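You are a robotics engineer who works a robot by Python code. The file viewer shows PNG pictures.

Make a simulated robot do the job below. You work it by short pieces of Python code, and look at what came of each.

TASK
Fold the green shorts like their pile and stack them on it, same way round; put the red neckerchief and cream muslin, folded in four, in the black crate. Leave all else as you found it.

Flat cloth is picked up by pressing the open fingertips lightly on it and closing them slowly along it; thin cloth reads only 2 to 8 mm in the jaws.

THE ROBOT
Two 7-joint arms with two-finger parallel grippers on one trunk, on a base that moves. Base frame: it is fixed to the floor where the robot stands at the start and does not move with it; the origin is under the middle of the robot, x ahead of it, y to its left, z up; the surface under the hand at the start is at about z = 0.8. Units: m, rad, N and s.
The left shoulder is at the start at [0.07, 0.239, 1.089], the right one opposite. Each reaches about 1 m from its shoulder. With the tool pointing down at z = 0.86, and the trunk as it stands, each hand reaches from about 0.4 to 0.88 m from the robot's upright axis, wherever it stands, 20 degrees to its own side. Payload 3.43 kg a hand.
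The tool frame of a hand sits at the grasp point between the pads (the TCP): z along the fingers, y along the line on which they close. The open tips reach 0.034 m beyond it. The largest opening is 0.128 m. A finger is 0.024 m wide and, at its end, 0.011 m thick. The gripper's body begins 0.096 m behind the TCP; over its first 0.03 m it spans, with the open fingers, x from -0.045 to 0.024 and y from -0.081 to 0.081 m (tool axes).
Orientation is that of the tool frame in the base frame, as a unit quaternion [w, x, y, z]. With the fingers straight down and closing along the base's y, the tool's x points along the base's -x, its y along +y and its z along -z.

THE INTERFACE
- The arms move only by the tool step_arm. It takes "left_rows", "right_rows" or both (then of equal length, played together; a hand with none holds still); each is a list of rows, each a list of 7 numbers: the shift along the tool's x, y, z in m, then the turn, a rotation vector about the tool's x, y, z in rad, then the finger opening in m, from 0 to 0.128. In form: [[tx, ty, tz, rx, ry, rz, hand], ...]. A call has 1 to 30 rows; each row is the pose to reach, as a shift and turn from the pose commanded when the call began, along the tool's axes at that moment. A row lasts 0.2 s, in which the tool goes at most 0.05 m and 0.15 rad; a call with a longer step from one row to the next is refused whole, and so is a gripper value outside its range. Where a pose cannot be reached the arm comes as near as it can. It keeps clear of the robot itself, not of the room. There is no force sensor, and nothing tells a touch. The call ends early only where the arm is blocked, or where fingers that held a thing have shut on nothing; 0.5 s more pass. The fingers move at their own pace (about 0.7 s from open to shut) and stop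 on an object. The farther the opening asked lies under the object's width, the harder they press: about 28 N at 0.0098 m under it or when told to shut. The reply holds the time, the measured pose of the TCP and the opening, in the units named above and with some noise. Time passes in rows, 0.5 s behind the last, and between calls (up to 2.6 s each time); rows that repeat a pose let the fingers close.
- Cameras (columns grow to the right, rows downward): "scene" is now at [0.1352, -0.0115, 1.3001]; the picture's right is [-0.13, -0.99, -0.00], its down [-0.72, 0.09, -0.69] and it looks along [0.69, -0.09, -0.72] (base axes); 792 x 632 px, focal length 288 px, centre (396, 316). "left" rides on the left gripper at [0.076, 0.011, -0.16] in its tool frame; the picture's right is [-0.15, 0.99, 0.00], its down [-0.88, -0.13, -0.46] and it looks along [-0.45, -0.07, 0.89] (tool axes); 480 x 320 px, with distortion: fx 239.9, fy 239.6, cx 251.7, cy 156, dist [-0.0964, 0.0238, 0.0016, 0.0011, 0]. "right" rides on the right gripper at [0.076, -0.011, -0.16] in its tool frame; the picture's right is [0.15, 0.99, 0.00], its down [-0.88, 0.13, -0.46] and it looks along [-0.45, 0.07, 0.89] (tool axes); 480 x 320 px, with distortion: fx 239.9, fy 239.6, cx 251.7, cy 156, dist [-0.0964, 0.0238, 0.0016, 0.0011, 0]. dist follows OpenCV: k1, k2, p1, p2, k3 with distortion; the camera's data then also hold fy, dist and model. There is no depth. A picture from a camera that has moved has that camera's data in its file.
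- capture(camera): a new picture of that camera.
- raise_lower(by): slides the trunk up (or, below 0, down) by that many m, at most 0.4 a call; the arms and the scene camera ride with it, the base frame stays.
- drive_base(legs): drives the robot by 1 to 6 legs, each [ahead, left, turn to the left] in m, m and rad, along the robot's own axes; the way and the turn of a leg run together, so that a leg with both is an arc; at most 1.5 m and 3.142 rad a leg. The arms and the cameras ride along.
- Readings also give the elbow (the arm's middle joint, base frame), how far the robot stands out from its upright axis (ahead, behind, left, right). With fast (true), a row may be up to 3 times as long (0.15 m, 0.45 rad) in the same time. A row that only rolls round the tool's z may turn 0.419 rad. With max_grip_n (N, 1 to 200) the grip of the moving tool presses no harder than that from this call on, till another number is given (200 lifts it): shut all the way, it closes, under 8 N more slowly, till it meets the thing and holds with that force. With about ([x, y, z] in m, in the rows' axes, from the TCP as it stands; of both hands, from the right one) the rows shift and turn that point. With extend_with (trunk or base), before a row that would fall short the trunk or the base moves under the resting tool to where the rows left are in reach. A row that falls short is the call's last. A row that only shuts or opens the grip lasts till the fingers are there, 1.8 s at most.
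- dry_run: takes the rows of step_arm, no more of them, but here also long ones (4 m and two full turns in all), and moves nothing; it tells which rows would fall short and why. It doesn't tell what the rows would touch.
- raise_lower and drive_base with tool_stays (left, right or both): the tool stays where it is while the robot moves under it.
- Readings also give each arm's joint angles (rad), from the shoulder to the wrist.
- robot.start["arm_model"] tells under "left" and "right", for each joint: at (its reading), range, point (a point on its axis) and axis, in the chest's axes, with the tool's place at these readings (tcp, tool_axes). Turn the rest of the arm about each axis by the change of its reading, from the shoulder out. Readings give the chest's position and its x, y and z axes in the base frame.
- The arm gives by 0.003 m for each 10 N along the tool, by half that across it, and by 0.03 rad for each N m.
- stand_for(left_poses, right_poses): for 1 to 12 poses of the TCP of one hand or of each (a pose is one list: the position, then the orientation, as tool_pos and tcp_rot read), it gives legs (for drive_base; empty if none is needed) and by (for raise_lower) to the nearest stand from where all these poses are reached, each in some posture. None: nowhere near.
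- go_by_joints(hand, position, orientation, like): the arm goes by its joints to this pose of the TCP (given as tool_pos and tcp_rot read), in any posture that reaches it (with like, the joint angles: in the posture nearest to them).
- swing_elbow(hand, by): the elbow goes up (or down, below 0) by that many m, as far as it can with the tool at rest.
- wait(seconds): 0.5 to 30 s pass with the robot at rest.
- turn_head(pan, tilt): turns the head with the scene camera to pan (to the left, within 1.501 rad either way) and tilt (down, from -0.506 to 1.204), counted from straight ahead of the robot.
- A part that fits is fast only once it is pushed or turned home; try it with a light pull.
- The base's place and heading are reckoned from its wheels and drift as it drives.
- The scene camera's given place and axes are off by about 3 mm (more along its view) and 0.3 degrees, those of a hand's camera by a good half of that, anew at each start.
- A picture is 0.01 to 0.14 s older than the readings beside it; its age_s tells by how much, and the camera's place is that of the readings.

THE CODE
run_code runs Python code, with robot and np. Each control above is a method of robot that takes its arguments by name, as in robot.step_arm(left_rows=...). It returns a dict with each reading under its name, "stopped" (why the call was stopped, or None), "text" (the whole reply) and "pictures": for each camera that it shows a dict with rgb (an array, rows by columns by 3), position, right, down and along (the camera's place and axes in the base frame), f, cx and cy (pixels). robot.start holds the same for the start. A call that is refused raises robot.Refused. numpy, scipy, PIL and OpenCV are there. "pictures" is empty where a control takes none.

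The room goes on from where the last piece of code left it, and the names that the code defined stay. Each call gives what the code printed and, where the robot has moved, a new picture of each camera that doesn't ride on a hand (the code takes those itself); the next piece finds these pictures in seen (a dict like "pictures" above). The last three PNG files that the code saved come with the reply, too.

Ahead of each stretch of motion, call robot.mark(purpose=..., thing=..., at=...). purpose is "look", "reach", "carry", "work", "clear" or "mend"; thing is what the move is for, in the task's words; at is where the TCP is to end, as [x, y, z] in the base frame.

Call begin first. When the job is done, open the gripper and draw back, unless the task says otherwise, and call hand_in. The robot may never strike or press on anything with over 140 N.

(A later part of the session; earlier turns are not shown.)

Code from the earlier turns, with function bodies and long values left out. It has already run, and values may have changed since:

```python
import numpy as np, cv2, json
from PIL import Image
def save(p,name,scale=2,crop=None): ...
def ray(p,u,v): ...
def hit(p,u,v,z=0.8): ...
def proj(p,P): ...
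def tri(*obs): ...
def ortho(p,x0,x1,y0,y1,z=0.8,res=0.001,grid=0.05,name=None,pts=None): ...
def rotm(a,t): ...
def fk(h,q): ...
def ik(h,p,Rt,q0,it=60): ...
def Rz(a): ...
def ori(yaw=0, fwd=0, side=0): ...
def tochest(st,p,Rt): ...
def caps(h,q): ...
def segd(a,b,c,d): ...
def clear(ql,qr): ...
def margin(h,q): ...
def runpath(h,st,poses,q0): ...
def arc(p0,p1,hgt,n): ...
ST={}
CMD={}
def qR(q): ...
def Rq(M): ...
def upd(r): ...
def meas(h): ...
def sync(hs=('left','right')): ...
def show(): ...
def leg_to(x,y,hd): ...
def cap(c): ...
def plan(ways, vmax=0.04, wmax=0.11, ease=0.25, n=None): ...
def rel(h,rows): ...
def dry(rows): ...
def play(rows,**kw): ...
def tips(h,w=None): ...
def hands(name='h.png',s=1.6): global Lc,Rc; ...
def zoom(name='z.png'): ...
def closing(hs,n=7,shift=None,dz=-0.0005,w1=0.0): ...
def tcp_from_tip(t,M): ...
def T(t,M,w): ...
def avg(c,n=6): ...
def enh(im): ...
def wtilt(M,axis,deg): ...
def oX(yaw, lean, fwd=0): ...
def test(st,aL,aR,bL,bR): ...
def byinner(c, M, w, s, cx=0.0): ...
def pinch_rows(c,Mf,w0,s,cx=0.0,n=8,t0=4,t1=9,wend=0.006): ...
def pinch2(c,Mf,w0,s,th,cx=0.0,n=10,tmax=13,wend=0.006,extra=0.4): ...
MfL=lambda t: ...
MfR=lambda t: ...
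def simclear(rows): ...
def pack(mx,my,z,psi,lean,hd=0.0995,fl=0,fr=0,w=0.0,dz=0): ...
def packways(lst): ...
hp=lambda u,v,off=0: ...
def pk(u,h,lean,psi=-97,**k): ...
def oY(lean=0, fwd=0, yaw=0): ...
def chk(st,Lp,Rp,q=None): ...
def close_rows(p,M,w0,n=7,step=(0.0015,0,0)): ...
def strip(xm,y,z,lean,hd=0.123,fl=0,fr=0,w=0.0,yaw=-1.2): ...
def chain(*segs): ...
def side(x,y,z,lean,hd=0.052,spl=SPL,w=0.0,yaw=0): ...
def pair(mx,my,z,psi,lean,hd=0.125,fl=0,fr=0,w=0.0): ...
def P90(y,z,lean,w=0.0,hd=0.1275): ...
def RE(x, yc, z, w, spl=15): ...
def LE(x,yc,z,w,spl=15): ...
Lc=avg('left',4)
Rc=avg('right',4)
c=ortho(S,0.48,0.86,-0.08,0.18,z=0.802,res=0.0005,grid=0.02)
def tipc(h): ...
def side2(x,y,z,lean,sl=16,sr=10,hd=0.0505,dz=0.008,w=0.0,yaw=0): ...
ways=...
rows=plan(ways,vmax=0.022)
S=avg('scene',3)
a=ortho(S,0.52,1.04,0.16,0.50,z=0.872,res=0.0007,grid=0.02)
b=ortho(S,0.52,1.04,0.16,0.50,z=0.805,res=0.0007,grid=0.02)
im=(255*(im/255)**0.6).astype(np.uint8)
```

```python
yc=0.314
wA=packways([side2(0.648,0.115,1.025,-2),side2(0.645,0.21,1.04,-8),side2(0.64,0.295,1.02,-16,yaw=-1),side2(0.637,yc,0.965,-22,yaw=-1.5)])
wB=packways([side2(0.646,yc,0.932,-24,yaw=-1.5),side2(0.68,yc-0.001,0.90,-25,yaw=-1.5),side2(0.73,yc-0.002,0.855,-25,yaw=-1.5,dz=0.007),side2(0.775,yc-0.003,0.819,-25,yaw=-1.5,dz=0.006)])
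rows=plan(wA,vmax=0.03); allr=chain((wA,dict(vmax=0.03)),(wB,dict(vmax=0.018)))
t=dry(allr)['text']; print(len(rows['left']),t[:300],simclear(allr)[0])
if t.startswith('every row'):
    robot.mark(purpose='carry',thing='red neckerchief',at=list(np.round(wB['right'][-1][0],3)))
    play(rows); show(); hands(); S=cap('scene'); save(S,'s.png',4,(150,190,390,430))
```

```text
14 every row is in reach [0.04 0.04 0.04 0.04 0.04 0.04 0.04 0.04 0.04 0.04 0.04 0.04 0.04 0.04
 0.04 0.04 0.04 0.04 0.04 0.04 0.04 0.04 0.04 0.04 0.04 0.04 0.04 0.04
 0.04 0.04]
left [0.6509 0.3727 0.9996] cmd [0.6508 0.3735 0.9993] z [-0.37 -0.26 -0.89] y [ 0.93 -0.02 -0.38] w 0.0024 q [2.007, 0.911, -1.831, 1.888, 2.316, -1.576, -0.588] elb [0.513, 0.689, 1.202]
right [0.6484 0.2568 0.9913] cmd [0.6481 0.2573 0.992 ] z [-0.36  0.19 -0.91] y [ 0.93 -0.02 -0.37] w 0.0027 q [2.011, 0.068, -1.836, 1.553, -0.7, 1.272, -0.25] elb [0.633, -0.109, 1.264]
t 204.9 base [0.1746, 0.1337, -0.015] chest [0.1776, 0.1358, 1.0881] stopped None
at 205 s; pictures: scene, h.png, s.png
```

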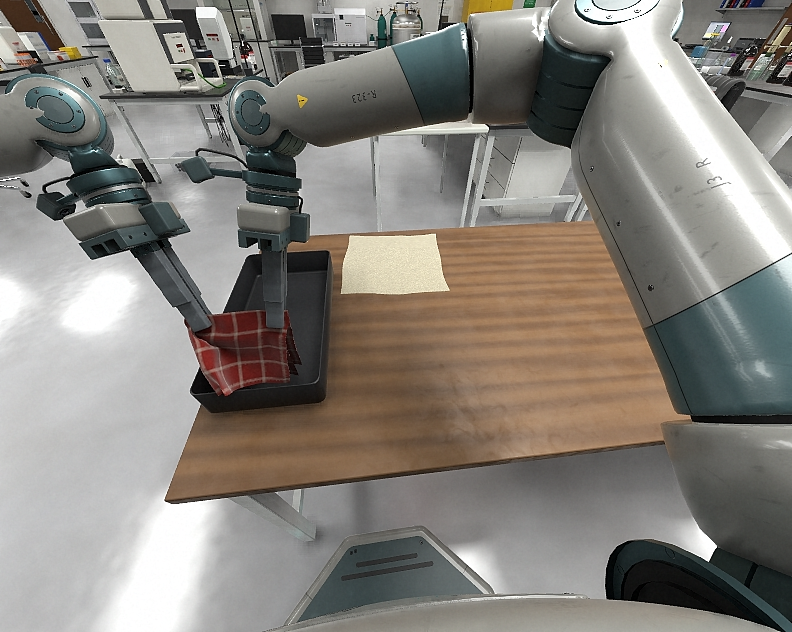

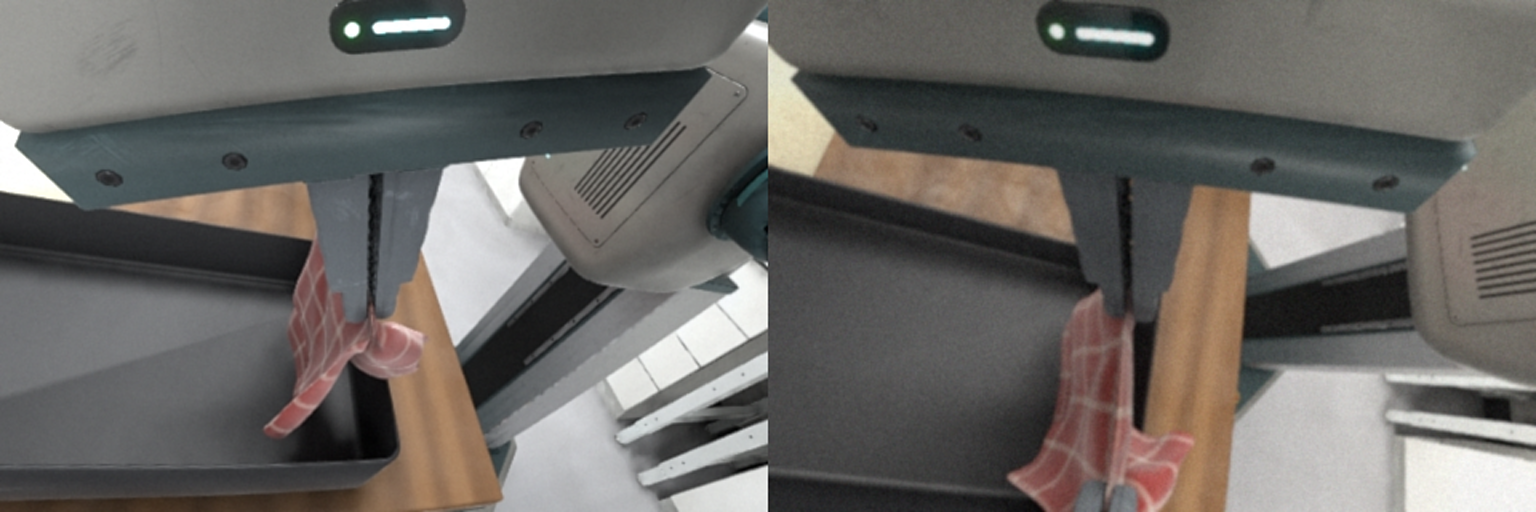

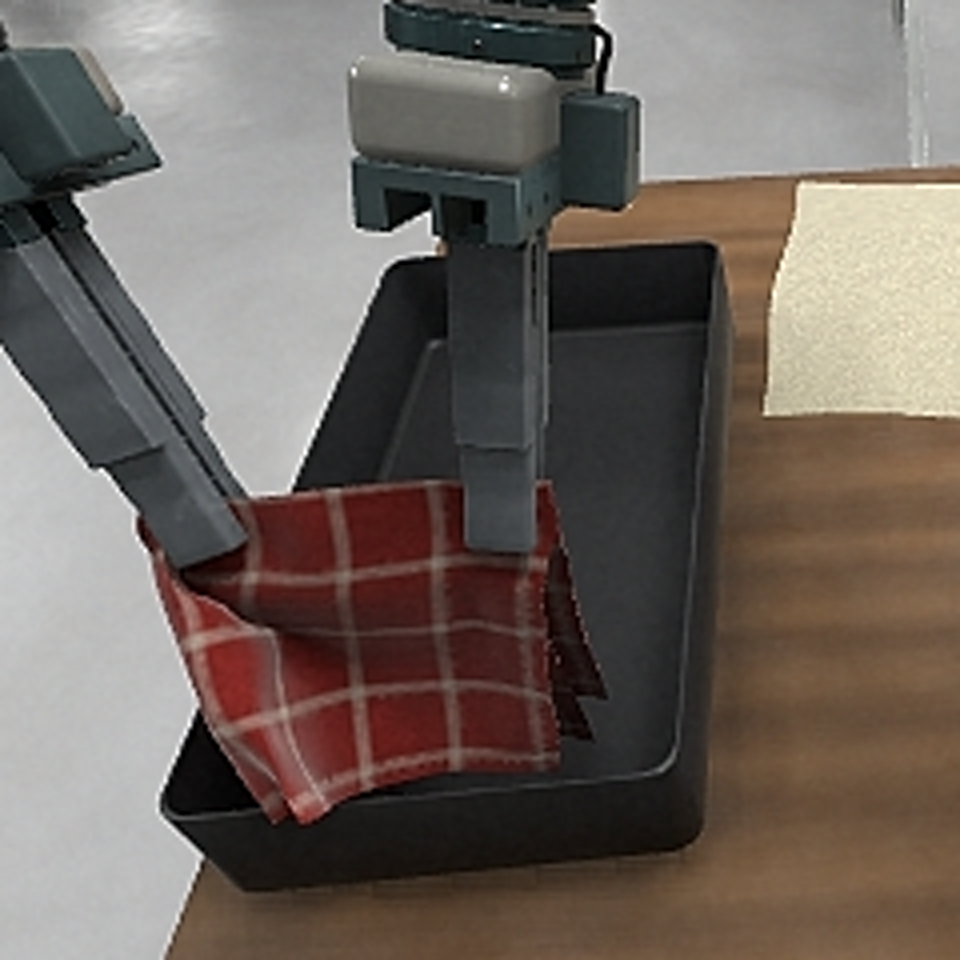

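```python
rows=plan(wB,vmax=0.018)
print(len(rows['left']),dry(rows)['text'][:80])
play(rows); show(); hands(); S=cap('scene'); save(S,'s.png',4,(150,190,390,430))
```

```text
16 every row is in reach
left [0.7905 0.3701 0.8523] cmd [0.7904 0.3705 0.8516] z [-0.41 -0.27 -0.87] y [ 0.91 -0.02 -0.42] w 0.0026 q [1.698, 0.67, -1.878, 1.354, 2.197, -1.552, -0.92] elb [0.602, 0.61, 1.124]
right [0.7887 0.2538 0.8466] cmd [0.7877 0.2542 0.8463] z [-0.41  0.19 -0.89] y [ 0.91 -0.02 -0.42] w 0.0029 q [1.686, -0.086, -1.93, 0.941, -0.798, 1.447, -0.632] elb [0.664, -0.044, 1.127]
t 209.0 base [0.1745, 0.1337, -0.015] chest [0.1786, 0.1357, 1.0888] stopped None
at 209 s; pictures: scene, h.png, s.png
```

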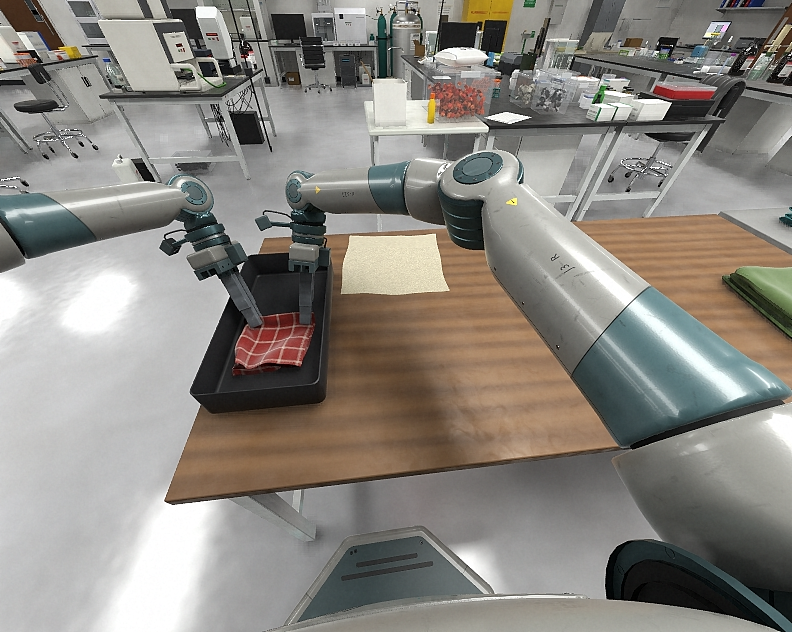

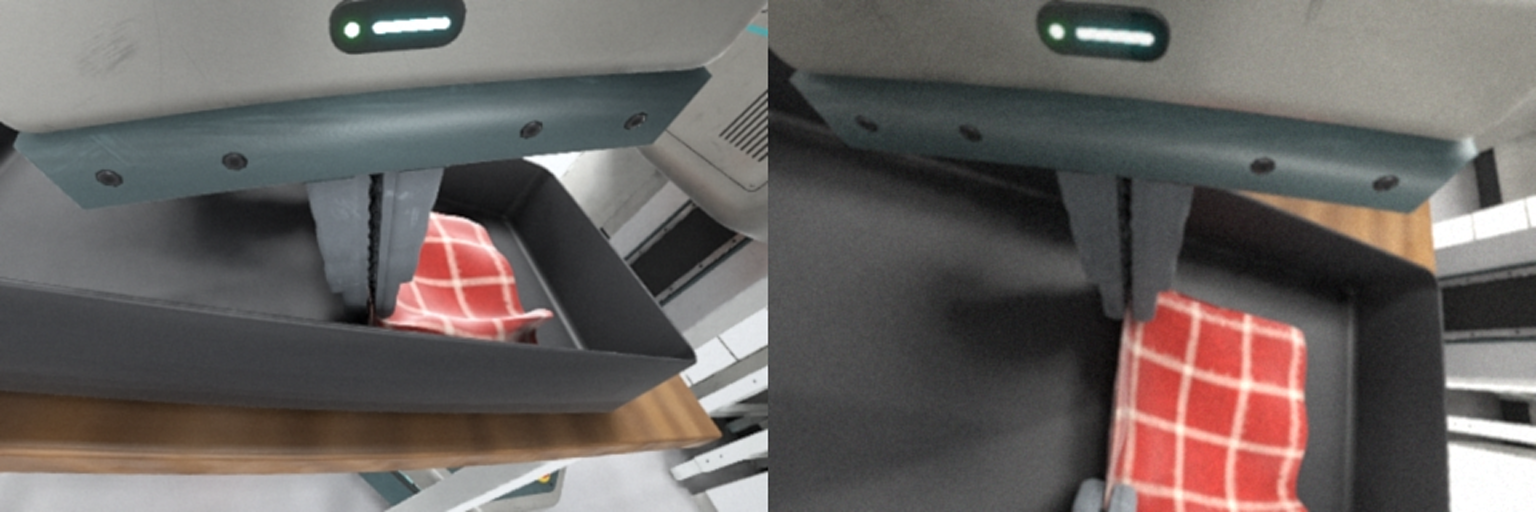

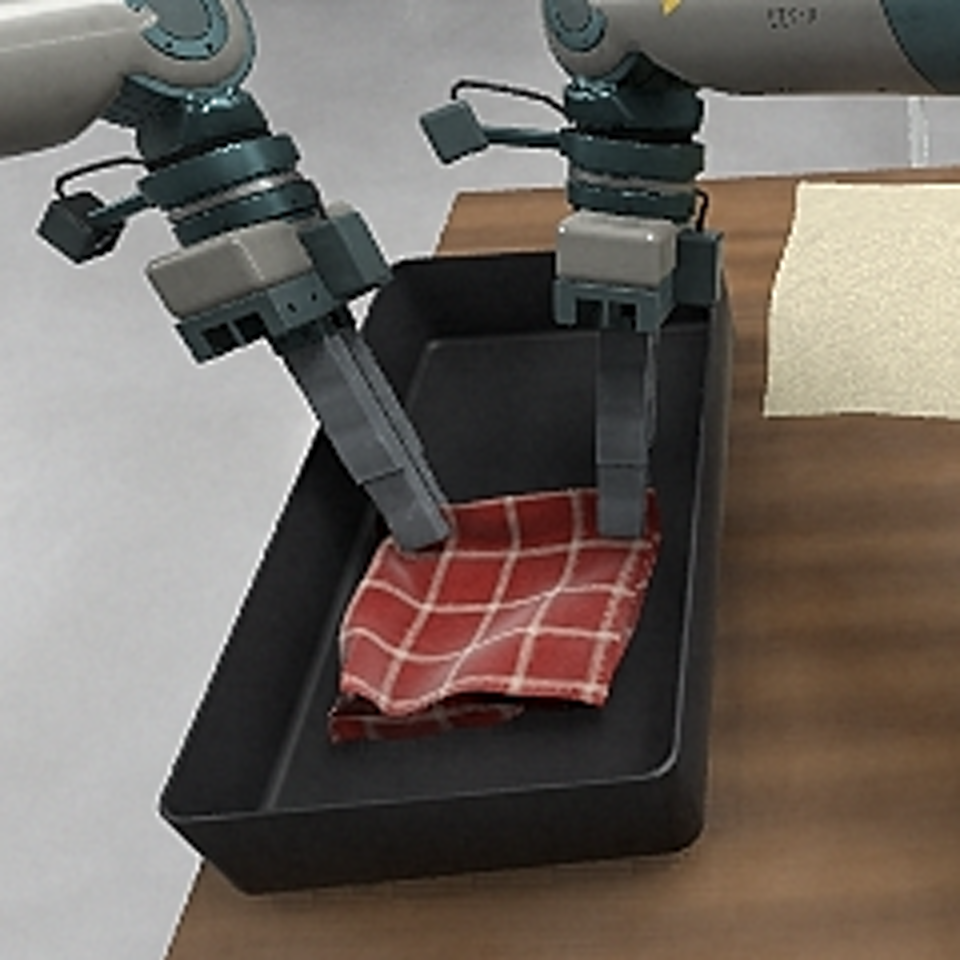

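```python
Lc=avg('left',4);Rc=avg('right',4);S=avg('scene',6)
def gam(im,g=0.6): return (255*(im.astype(float)/255)**g).astype(np.uint8)
save(gam(S['rgb']),'s.png',12,(222,305,328,385))
a=ortho(Lc,0.58,0.86,0.20,0.43,z=0.808,res=0.0005,grid=0.02)
b=ortho(Rc,0.58,0.86,0.20,0.43,z=0.808,res=0.0005,grid=0.02)
c=ortho(S,0.58,0.86,0.20,0.43,z=0.808,res=0.0005,grid=0.02)
Image.fromarray(gam(np.hstack([a,b,c]),0.8)).save('o.png')
save(gam(Lc['rgb'][::-1,::-1].copy(),0.8),'l.png',9,(210,115,370,230))
```

```text
at 209 s; pictures: s.png, o.png, l.png
```

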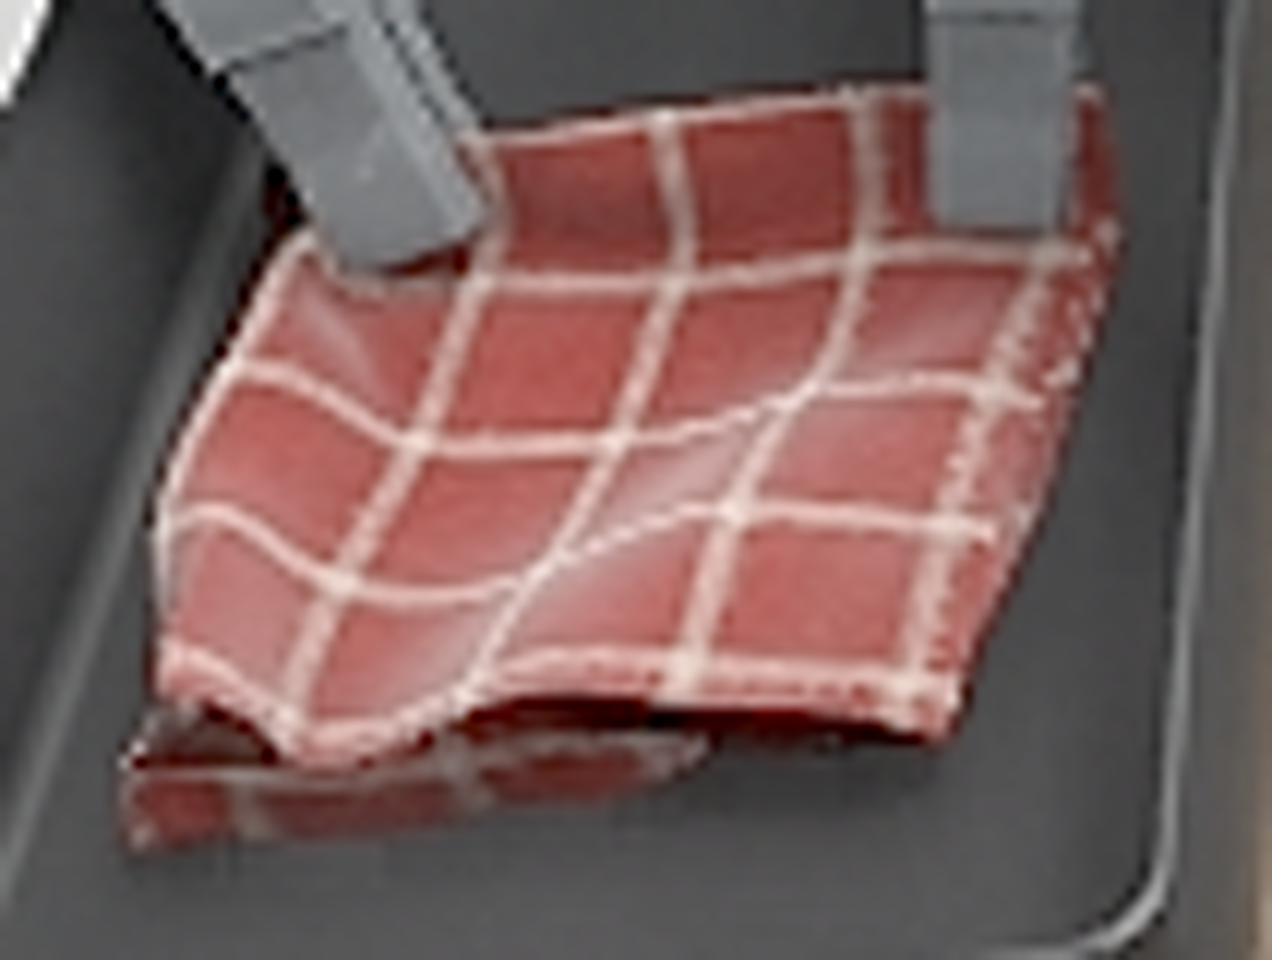

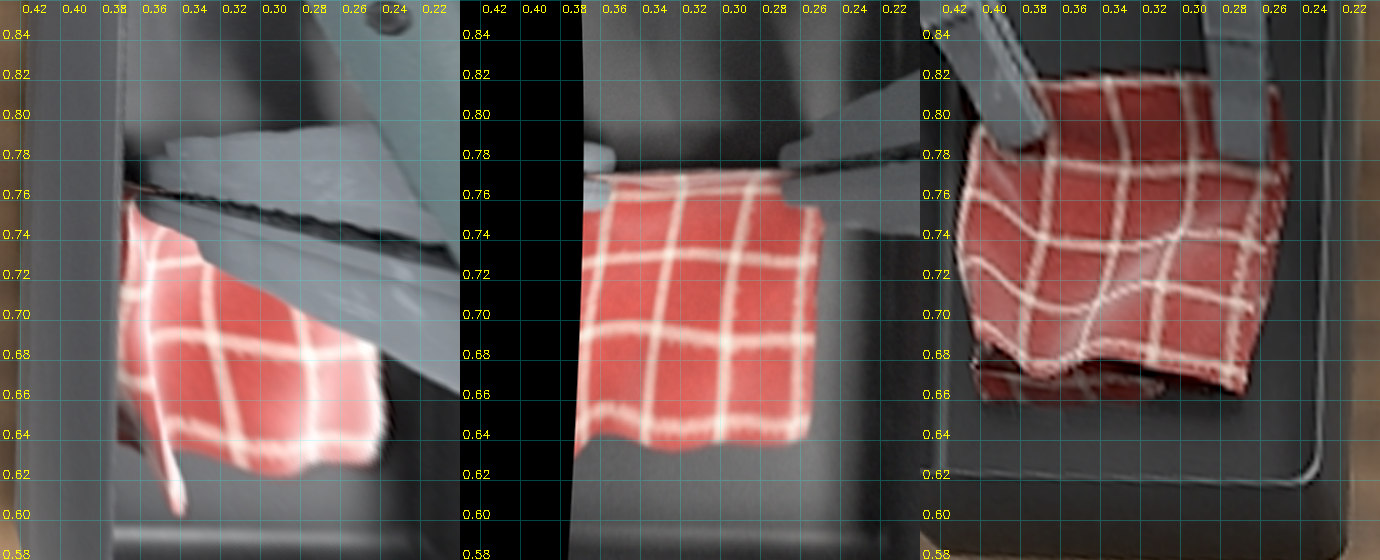

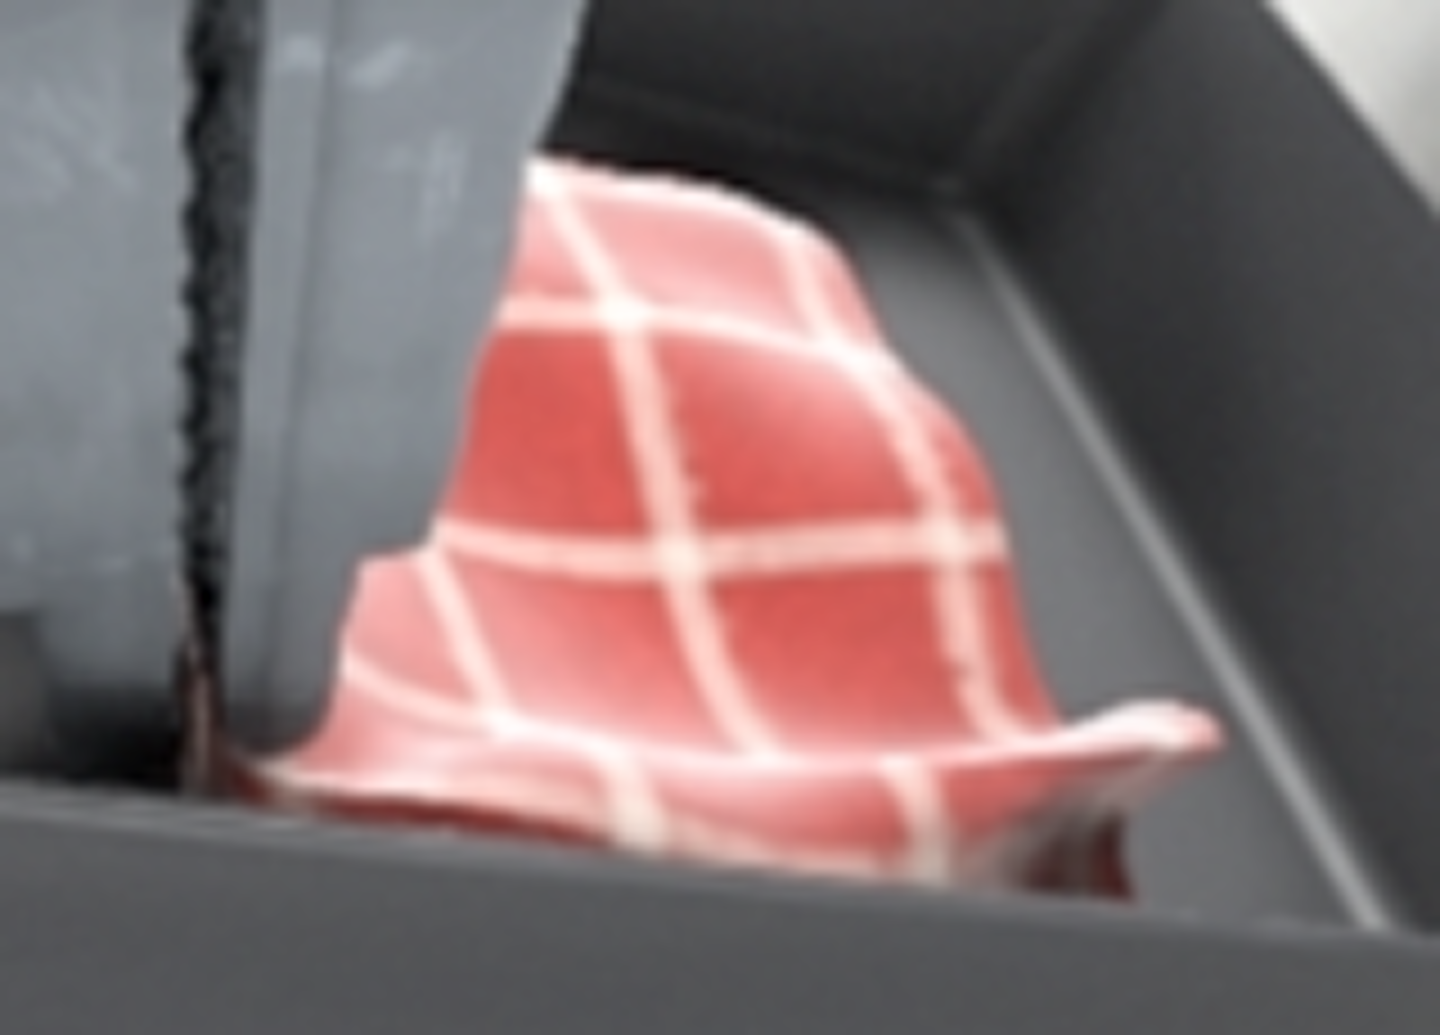

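```python
wC=packways([side2(0.74,yc-0.002,0.87,-24,yaw=-1.5),side2(0.69,yc-0.001,0.955,-22,yaw=-1.5),side2(0.63,yc,1.025,-20,yaw=-1.5),side2(0.56,yc+0.002,1.04,-20,yaw=-1.5),side2(0.525,yc+0.003,1.0,-22,yaw=-1.5),side2(0.53,yc+0.003,0.965,-23,yaw=-1.5)])
wD=packways([side2(0.58,yc+0.002,0.92,-25,yaw=-1.5),side2(0.64,yc,0.882,-25,yaw=-1.5),side2(0.70,yc-0.001,0.847,-25,yaw=-1.5,dz=0.007),side2(0.74,yc-0.002,0.828,-25,yaw=-1.5,dz=0.006),side2(0.765,yc-0.003,0.819,-25,yaw=-1.5,dz=0.006)])
rows=plan(wC,vmax=0.03); allr=chain((wC,dict(vmax=0.03)),(wD,dict(vmax=0.018)))
t=dry(allr)['text']; print(len(rows['left']),t[:400],simclear(allr)[0])
if t.startswith('every row'):
    robot.mark(purpose='mend',thing='red neckerchief',at=list(np.round(wD['right'][-1][0],3)))
    play(rows); show(); hands(); S=cap('scene'); save(S,'s.png',4,(100,230,380,500))
```

```text
19 every row is in reach [0.04 0.04 0.04 0.04 0.04 0.04 0.04 0.04 0.04 0.04 0.04 0.04 0.04 0.04
 0.04 0.04 0.04 0.04 0.04 0.04 0.04 0.04 0.04 0.04 0.04 0.04 0.04 0.04
 0.04 0.04 0.04 0.04 0.04 0.04 0.04 0.04 0.04 0.04 0.04 0.04]
left [0.5446 0.3756 1.0002] cmd [0.5443 0.3765 0.9991] z [-0.38 -0.27 -0.89] y [ 0.92 -0.02 -0.39] w 0.0024 q [2.084, 1.059, -1.831, 2.217, 2.356, -1.497, -0.417] elb [0.461, 0.728, 1.199]
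right [0.5408 0.2598 0.9908] cmd [0.5416 0.2603 0.9918] z [-0.37  0.19 -0.91] y [ 0.92 -0.03 -0.38] w 0.0027 q [2.1, 0.077, -1.82, 1.866, -0.682, 1.063, -0.044] elb [0.615, -0.112, 1.3]
t 213.3 base [0.1746, 0.1337, -0.015] chest [0.1769, 0.1359, 1.0897] stopped None
at 214 s; pictures: scene, h.png, s.png
```

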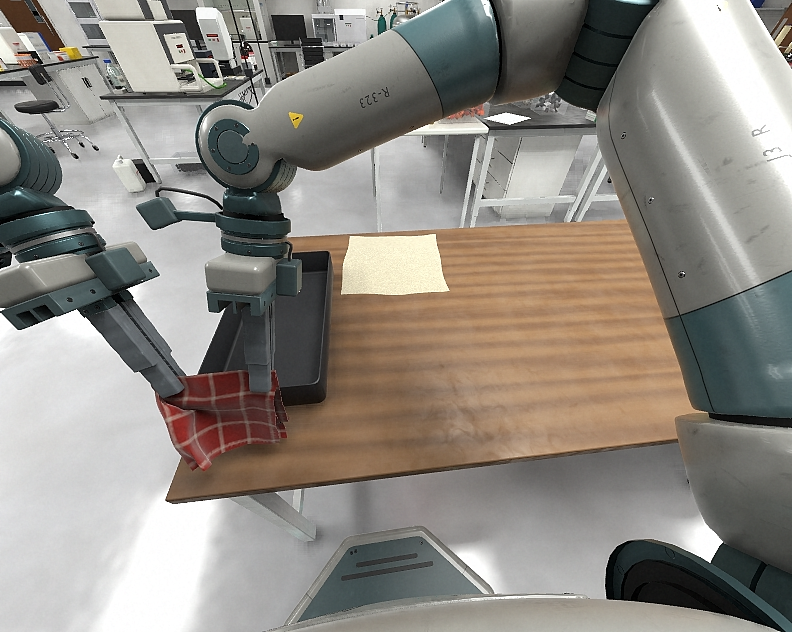

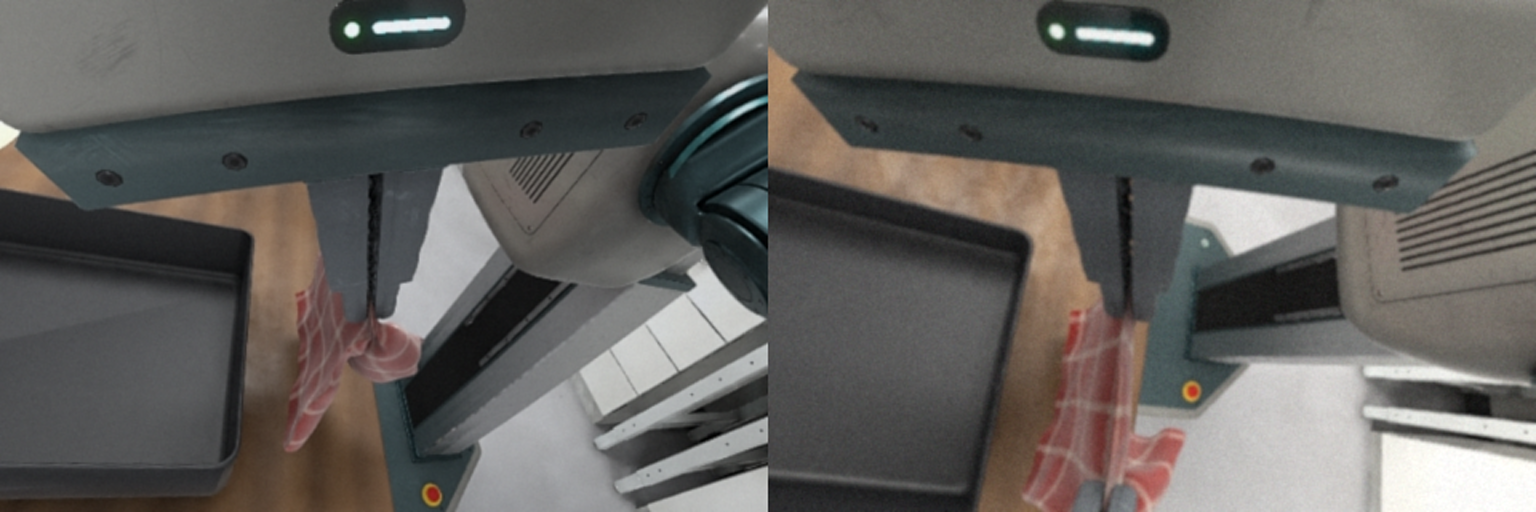

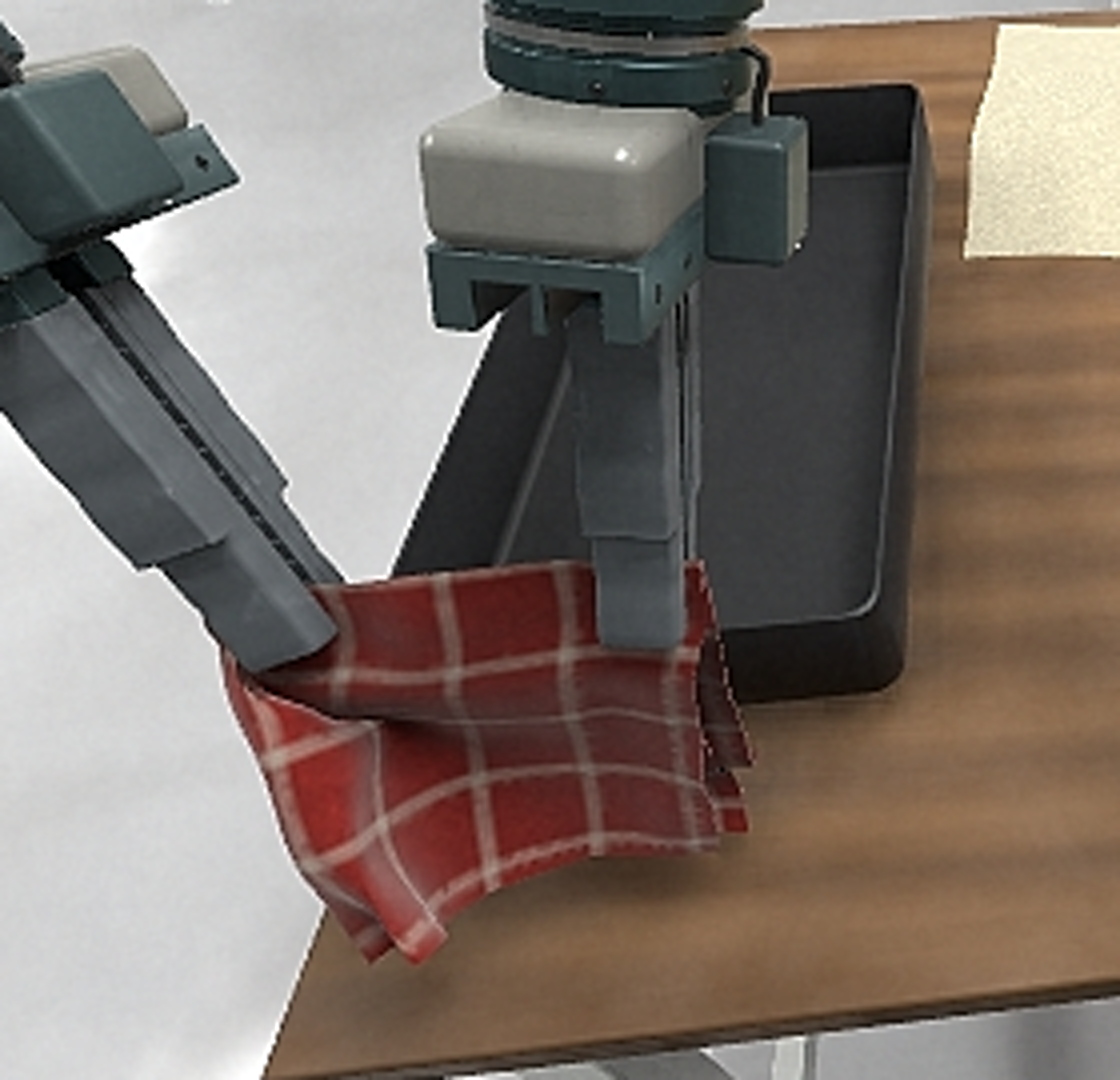

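```python
wD=packways([side2(0.58,yc+0.002,0.943,-25,yaw=-1.5),side2(0.632,yc,0.892,-25,yaw=-1.5),side2(0.69,yc-0.001,0.848,-25,yaw=-1.5,dz=0.007),side2(0.735,yc-0.002,0.828,-25,yaw=-1.5,dz=0.006),side2(0.765,yc-0.003,0.819,-25,yaw=-1.5,dz=0.006)])
rows=plan(wD,vmax=0.02)
t=dry(rows)['text']; print(len(rows['left']),t[:80])
robot.mark(purpose='carry',thing='red neckerchief',at=list(np.round(wD['right'][-1][0],3)))
play(rows); show(); hands(); S=avg('scene',4); save(gam(S['rgb'],0.7),'s.png',10,(210,305,335,400))
```

```text
19 every row is in reach
left [0.7804 0.3702 0.8518] cmd [0.7804 0.3705 0.8516] z [-0.41 -0.27 -0.87] y [ 0.91 -0.02 -0.42] w 0.0026 q [1.716, 0.686, -1.902, 1.4, 2.208, -1.529, -0.908] elb [0.597, 0.616, 1.129]
right [0.7779 0.2538 0.8465] cmd [0.7777 0.2542 0.8463] z [-0.41  0.19 -0.89] y [ 0.91 -0.03 -0.42] w 0.0029 q [1.71, -0.07, -1.96, 1.007, -0.768, 1.403, -0.606] elb [0.664, -0.051, 1.136]
t 218.6 base [0.1745, 0.1337, -0.015] chest [0.1785, 0.1357, 1.0882] stopped None
at 219 s; pictures: scene, h.png, s.png
```

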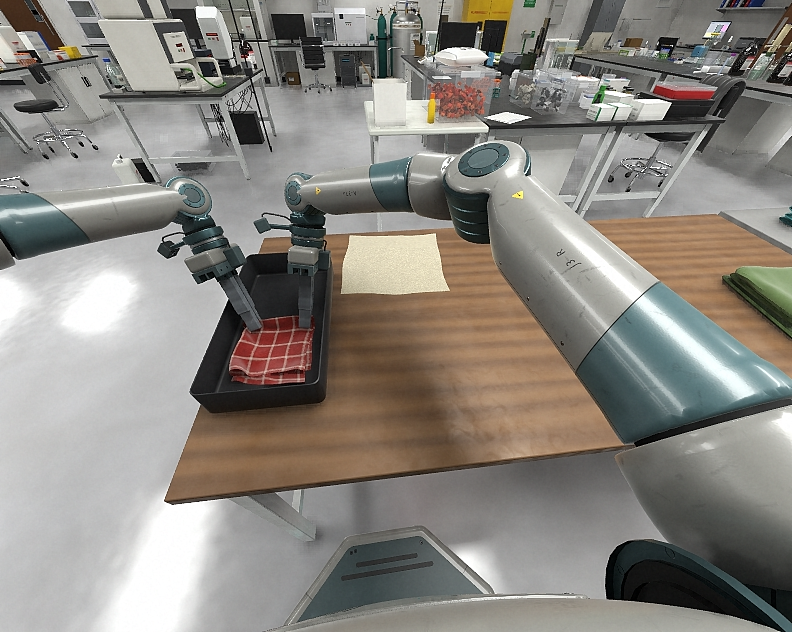

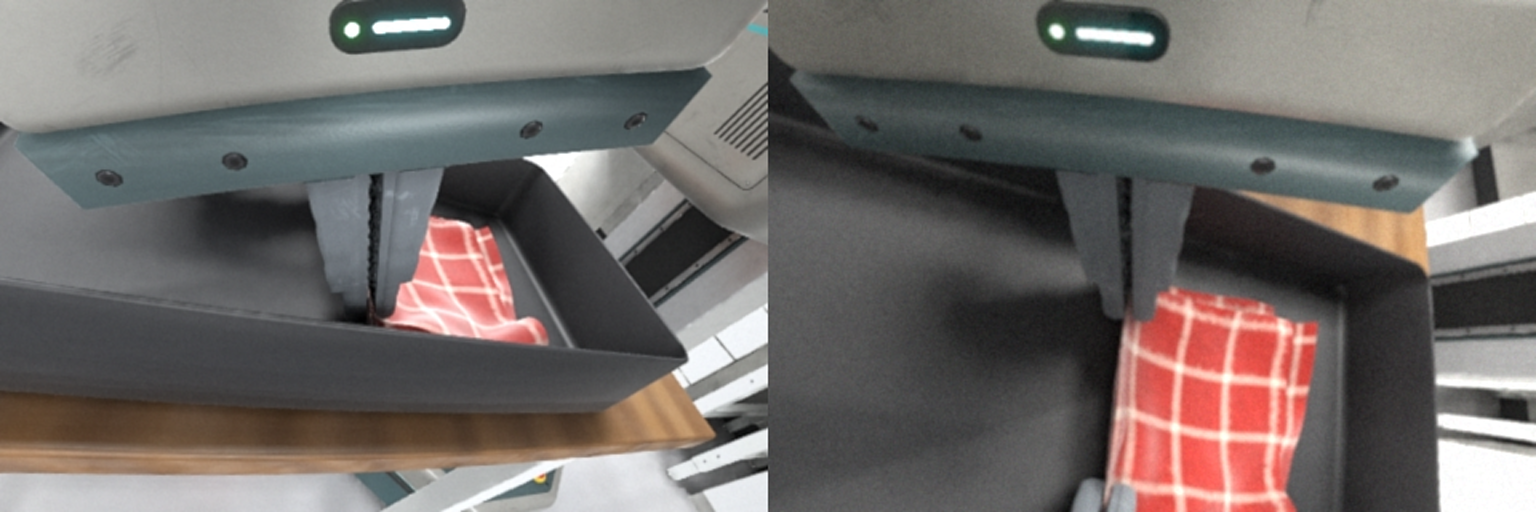

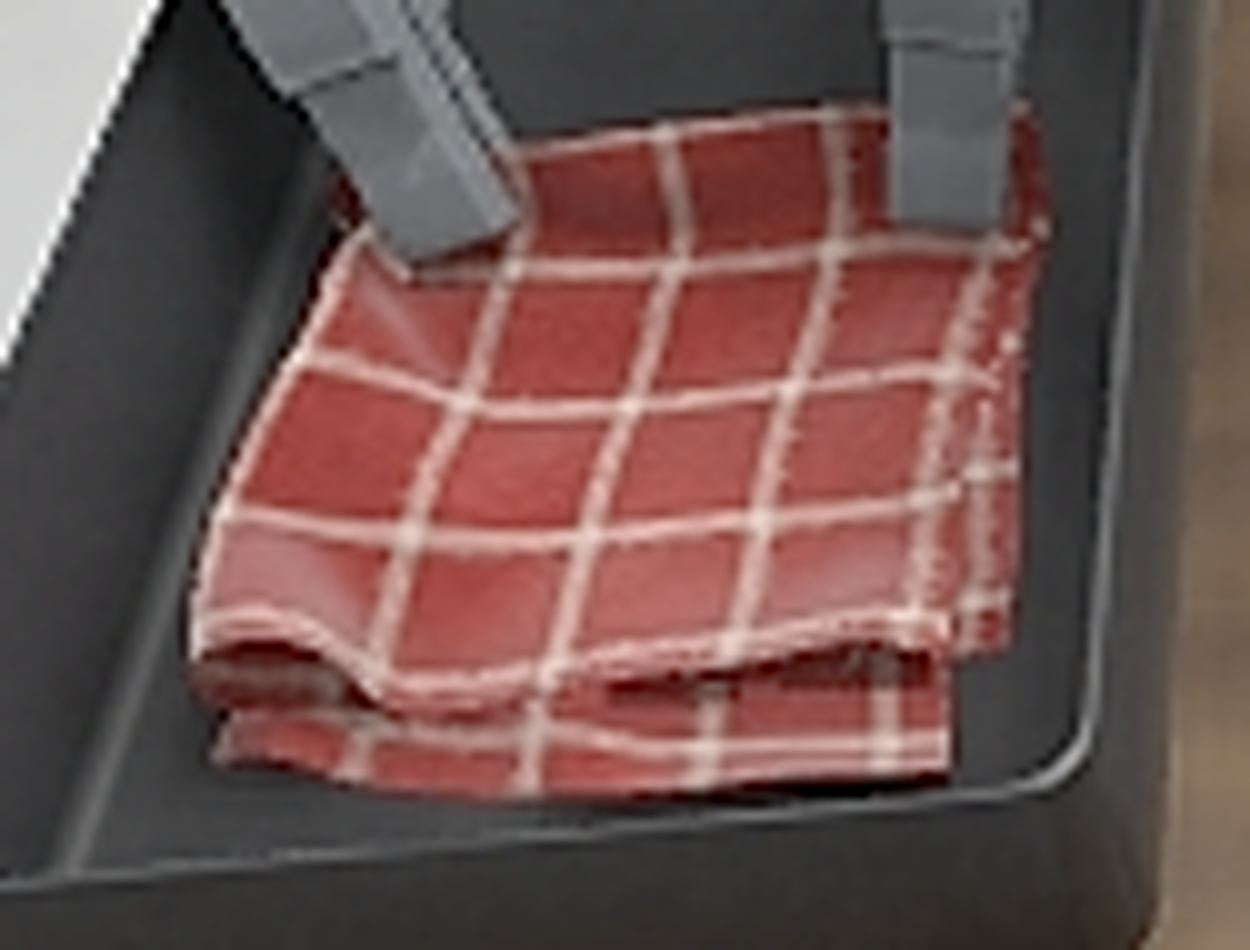

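```python
def relz(x,y,z,lean,w,sgn,**k):
    # like side2, but the point given is the lower finger's inner edge; sgn=+1: lower finger on tool +y side
    out=[]
    for p,M,_ in side2(x,y,z,lean,**k): out.append((p-sgn*M[:,1]*w/2,M,w))
    return tuple(out)
k=dict(yaw=-1.5,dz=0.006)
w1=packways([relz(0.765,yc-0.003,0.819,-25,0.022,1,**k)])
w2=packways([relz(0.785,yc-0.004,0.823,-24,0.022,1,**k),relz(0.812,yc-0.005,0.829,-20,0.022,1,**k),relz(0.825,yc-0.005,0.86,-12,0.024,1,**k),relz(0.83,yc-0.01,0.93,-3,0.03,1,**k)])
rows=chain((w1,dict(n=3,ease=0.0)),(w2,dict(vmax=0.018)))
t=dry(rows)['text']; print(len(rows['left']),t[:200],simclear(rows)[0].min())
if t.startswith('every row'):
    robot.mark(purpose='clear',thing='red neckerchief',at=list(np.round(w2['right'][-1][0],3)))
    play(rows); show(); hands(); S=avg('scene',4); save(gam(S['rgb'],0.7),'s.png',10,(210,295,335,400))
```

```text
14 every row is in reach 0.04
left [0.8188 0.3638 0.9668] cmd [0.8183 0.3642 0.9664] z [-0.06 -0.27 -0.96] y [ 1.   -0.03 -0.06] w 0.0286 q [1.916, 0.756, -1.833, 1.553, 2.063, -1.407, -0.836] elb [0.565, 0.64, 1.194]
right [0.8158 0.2469 0.9619] cmd [0.8153 0.248  0.9612] z [-0.05  0.18 -0.98] y [ 1.   -0.03 -0.05] w 0.0289 q [1.984, -0.01, -1.974, 1.218, -0.906, 1.23, -0.496] elb [0.638, -0.076, 1.249]
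t 221.9 base [0.1745, 0.1337, -0.015] chest [0.1783, 0.1356, 1.0884] stopped None
at 222 s; pictures: scene, h.png, s.png
```

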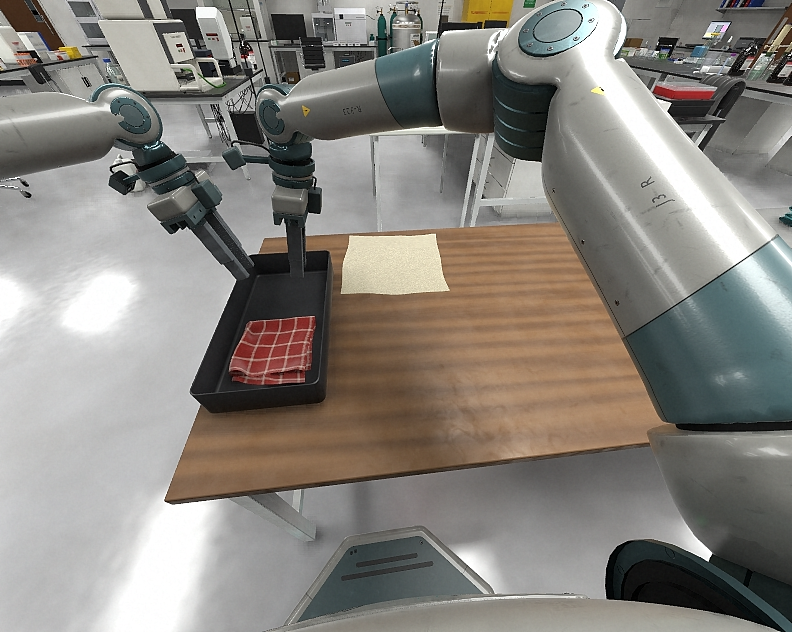

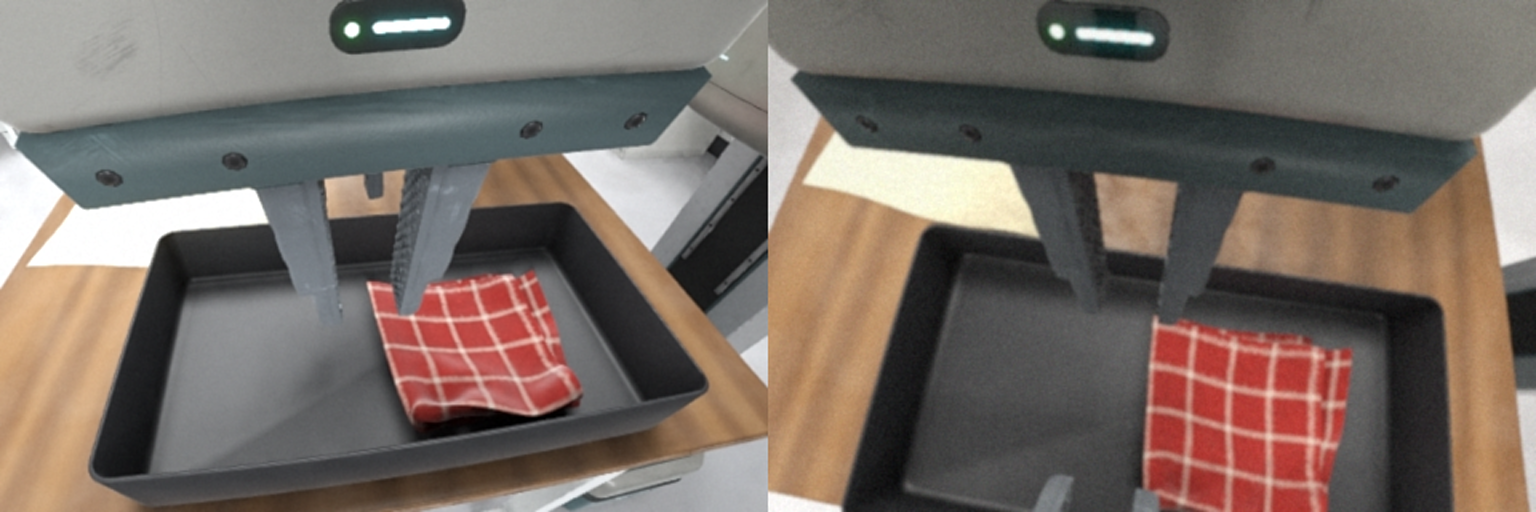

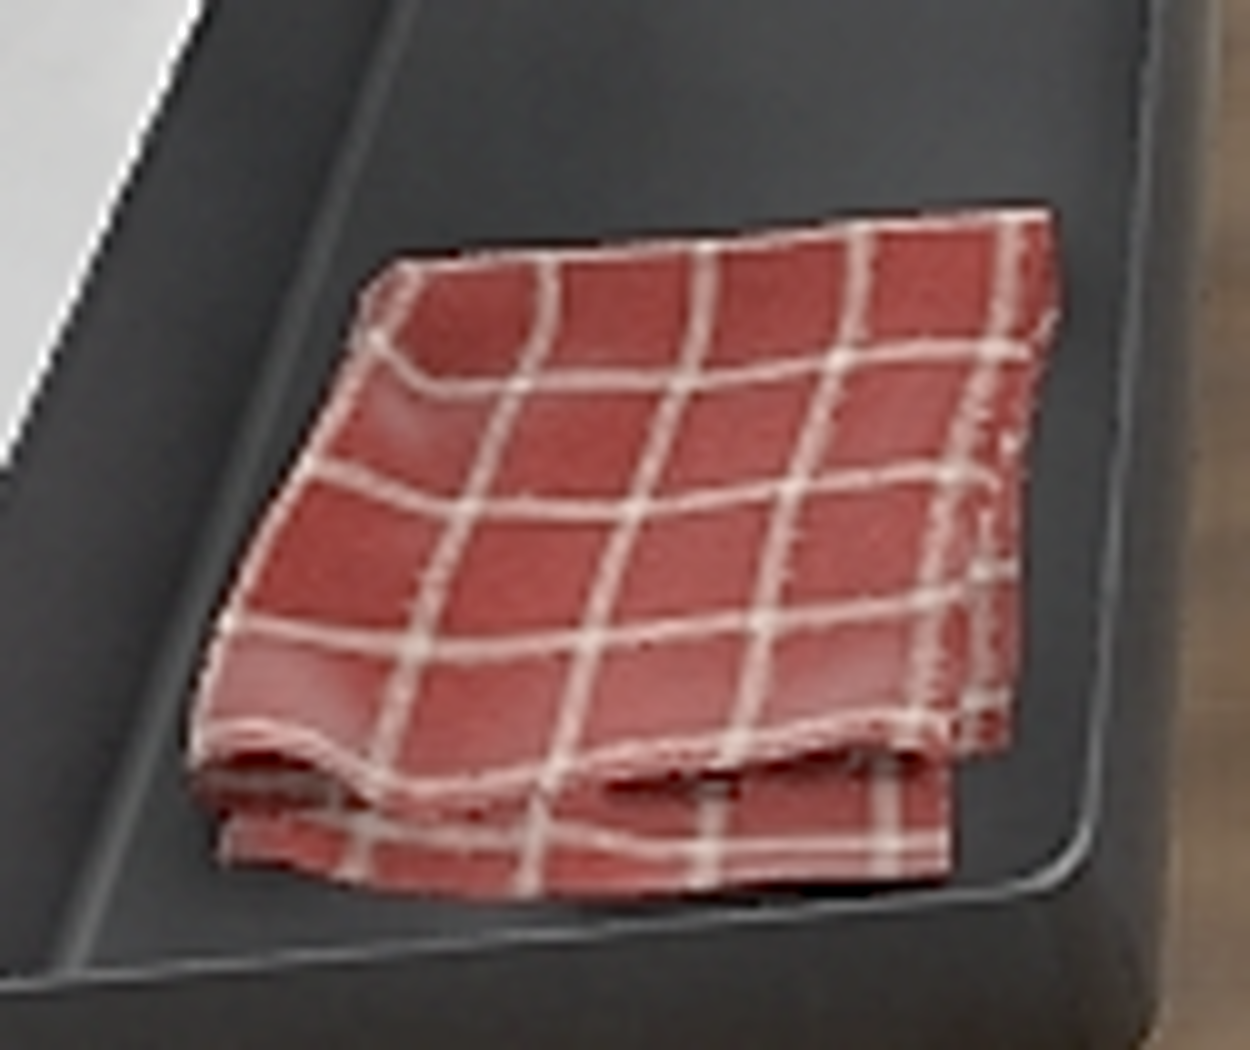

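```python
Lc=avg('left',4);Rc=avg('right',4)
sp=lambda u,v:(210+u/10-0.45,295+v/10-0.45)
print('crease right',tri((S,*sp(1050,212)),(Lc,*hp(367,281,0)),(Rc,*hp(1153,316,768))))
print('crease left',tri((S,*sp(400,265)),(Lc,*hp(411,418,0))))
print('long corner',tri((S,*sp(950,872)),(Lc,*hp(535,272,0)),(Rc,*hp(1352,349,768))))
print('top corner',tri((S,*sp(945,712)),(Lc,*hp(521,277,0)),(Rc,*hp(1322,348,768))))
print('top left corner',tri((S,*sp(200,735)),(Lc,*hp(583,385,0))))
save(gam(Lc['rgb'][::-1,::-1].copy(),0.8),'l.png',8,(215,155,385,285))
b=ortho(S,0.80,1.22,-0.18,0.24,z=0.801,res=0.0005,grid=0.02,name='o.png')
print(ST['text'] if 'text' in ST else ST.keys())
```

```text
crease right (array([0.79454475, 0.24373799, 0.81634884]), [0.0017, 0.0007, 0.0022])
crease left (array([0.78636246, 0.38494703, 0.827068  ]), [0.0001, 0.0001])
long corner (array([0.62112932, 0.25394369, 0.81305759]), [0.0017, 0.002, 0.0034])
top corner (array([0.6493465 , 0.25847975, 0.82048861]), [0.0037, 0.0093, 0.0064])
top left corner (array([0.65486586, 0.38964683, 0.83904267]), [0.0012, 0.0012])
time: 221.9
left_tool_pos: [0.8188, 0.3638, 0.9668]
left_tcp_rot: [0.076, 0.706, 0.694, -0.12]
left_gripper_width: 0.0286
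left_joint angles: [1.916, 0.756, -1.833, 1.553, 2.063, -1.407, -0.836]
left_elbow: [0.565, 0.64, 1.194]
right_tool_pos: [0.8158, 0.2469, 0.9619]
right_tcp_rot: [-0.079, 0.715, 0.693, 0.045]
right_gripper_width: 0.0289
right_joint angles: [1.984, -0.01, -1.974, 1.218, -0.906, 1.23, -0.496]
right_elbow: [0.638, -0.076, 1.249]
left joints allow a turn about the tool's z of: [2.269, -4.189]
right joints allow a turn about the tool's z of: [3.84, -2.618]
trunk travel left (down, up): [-0.569, 0.371]
robot x, y, heading: [0.1745, 0.1337, -0.015]
stands out: [0.72, 0.3, 0.59, 0.31]
chest position: [0.1783, 0.1356, 1.0884]
chest axes: [[0.9999, -0.0118, -0.0048], [0.0117, 0.9999, -0.0014], [0.0048, 0.0014, 1.0]]
head pan, tilt: [-0.129, 0.803]
at 222 s; pictures: l.png, o.png
```

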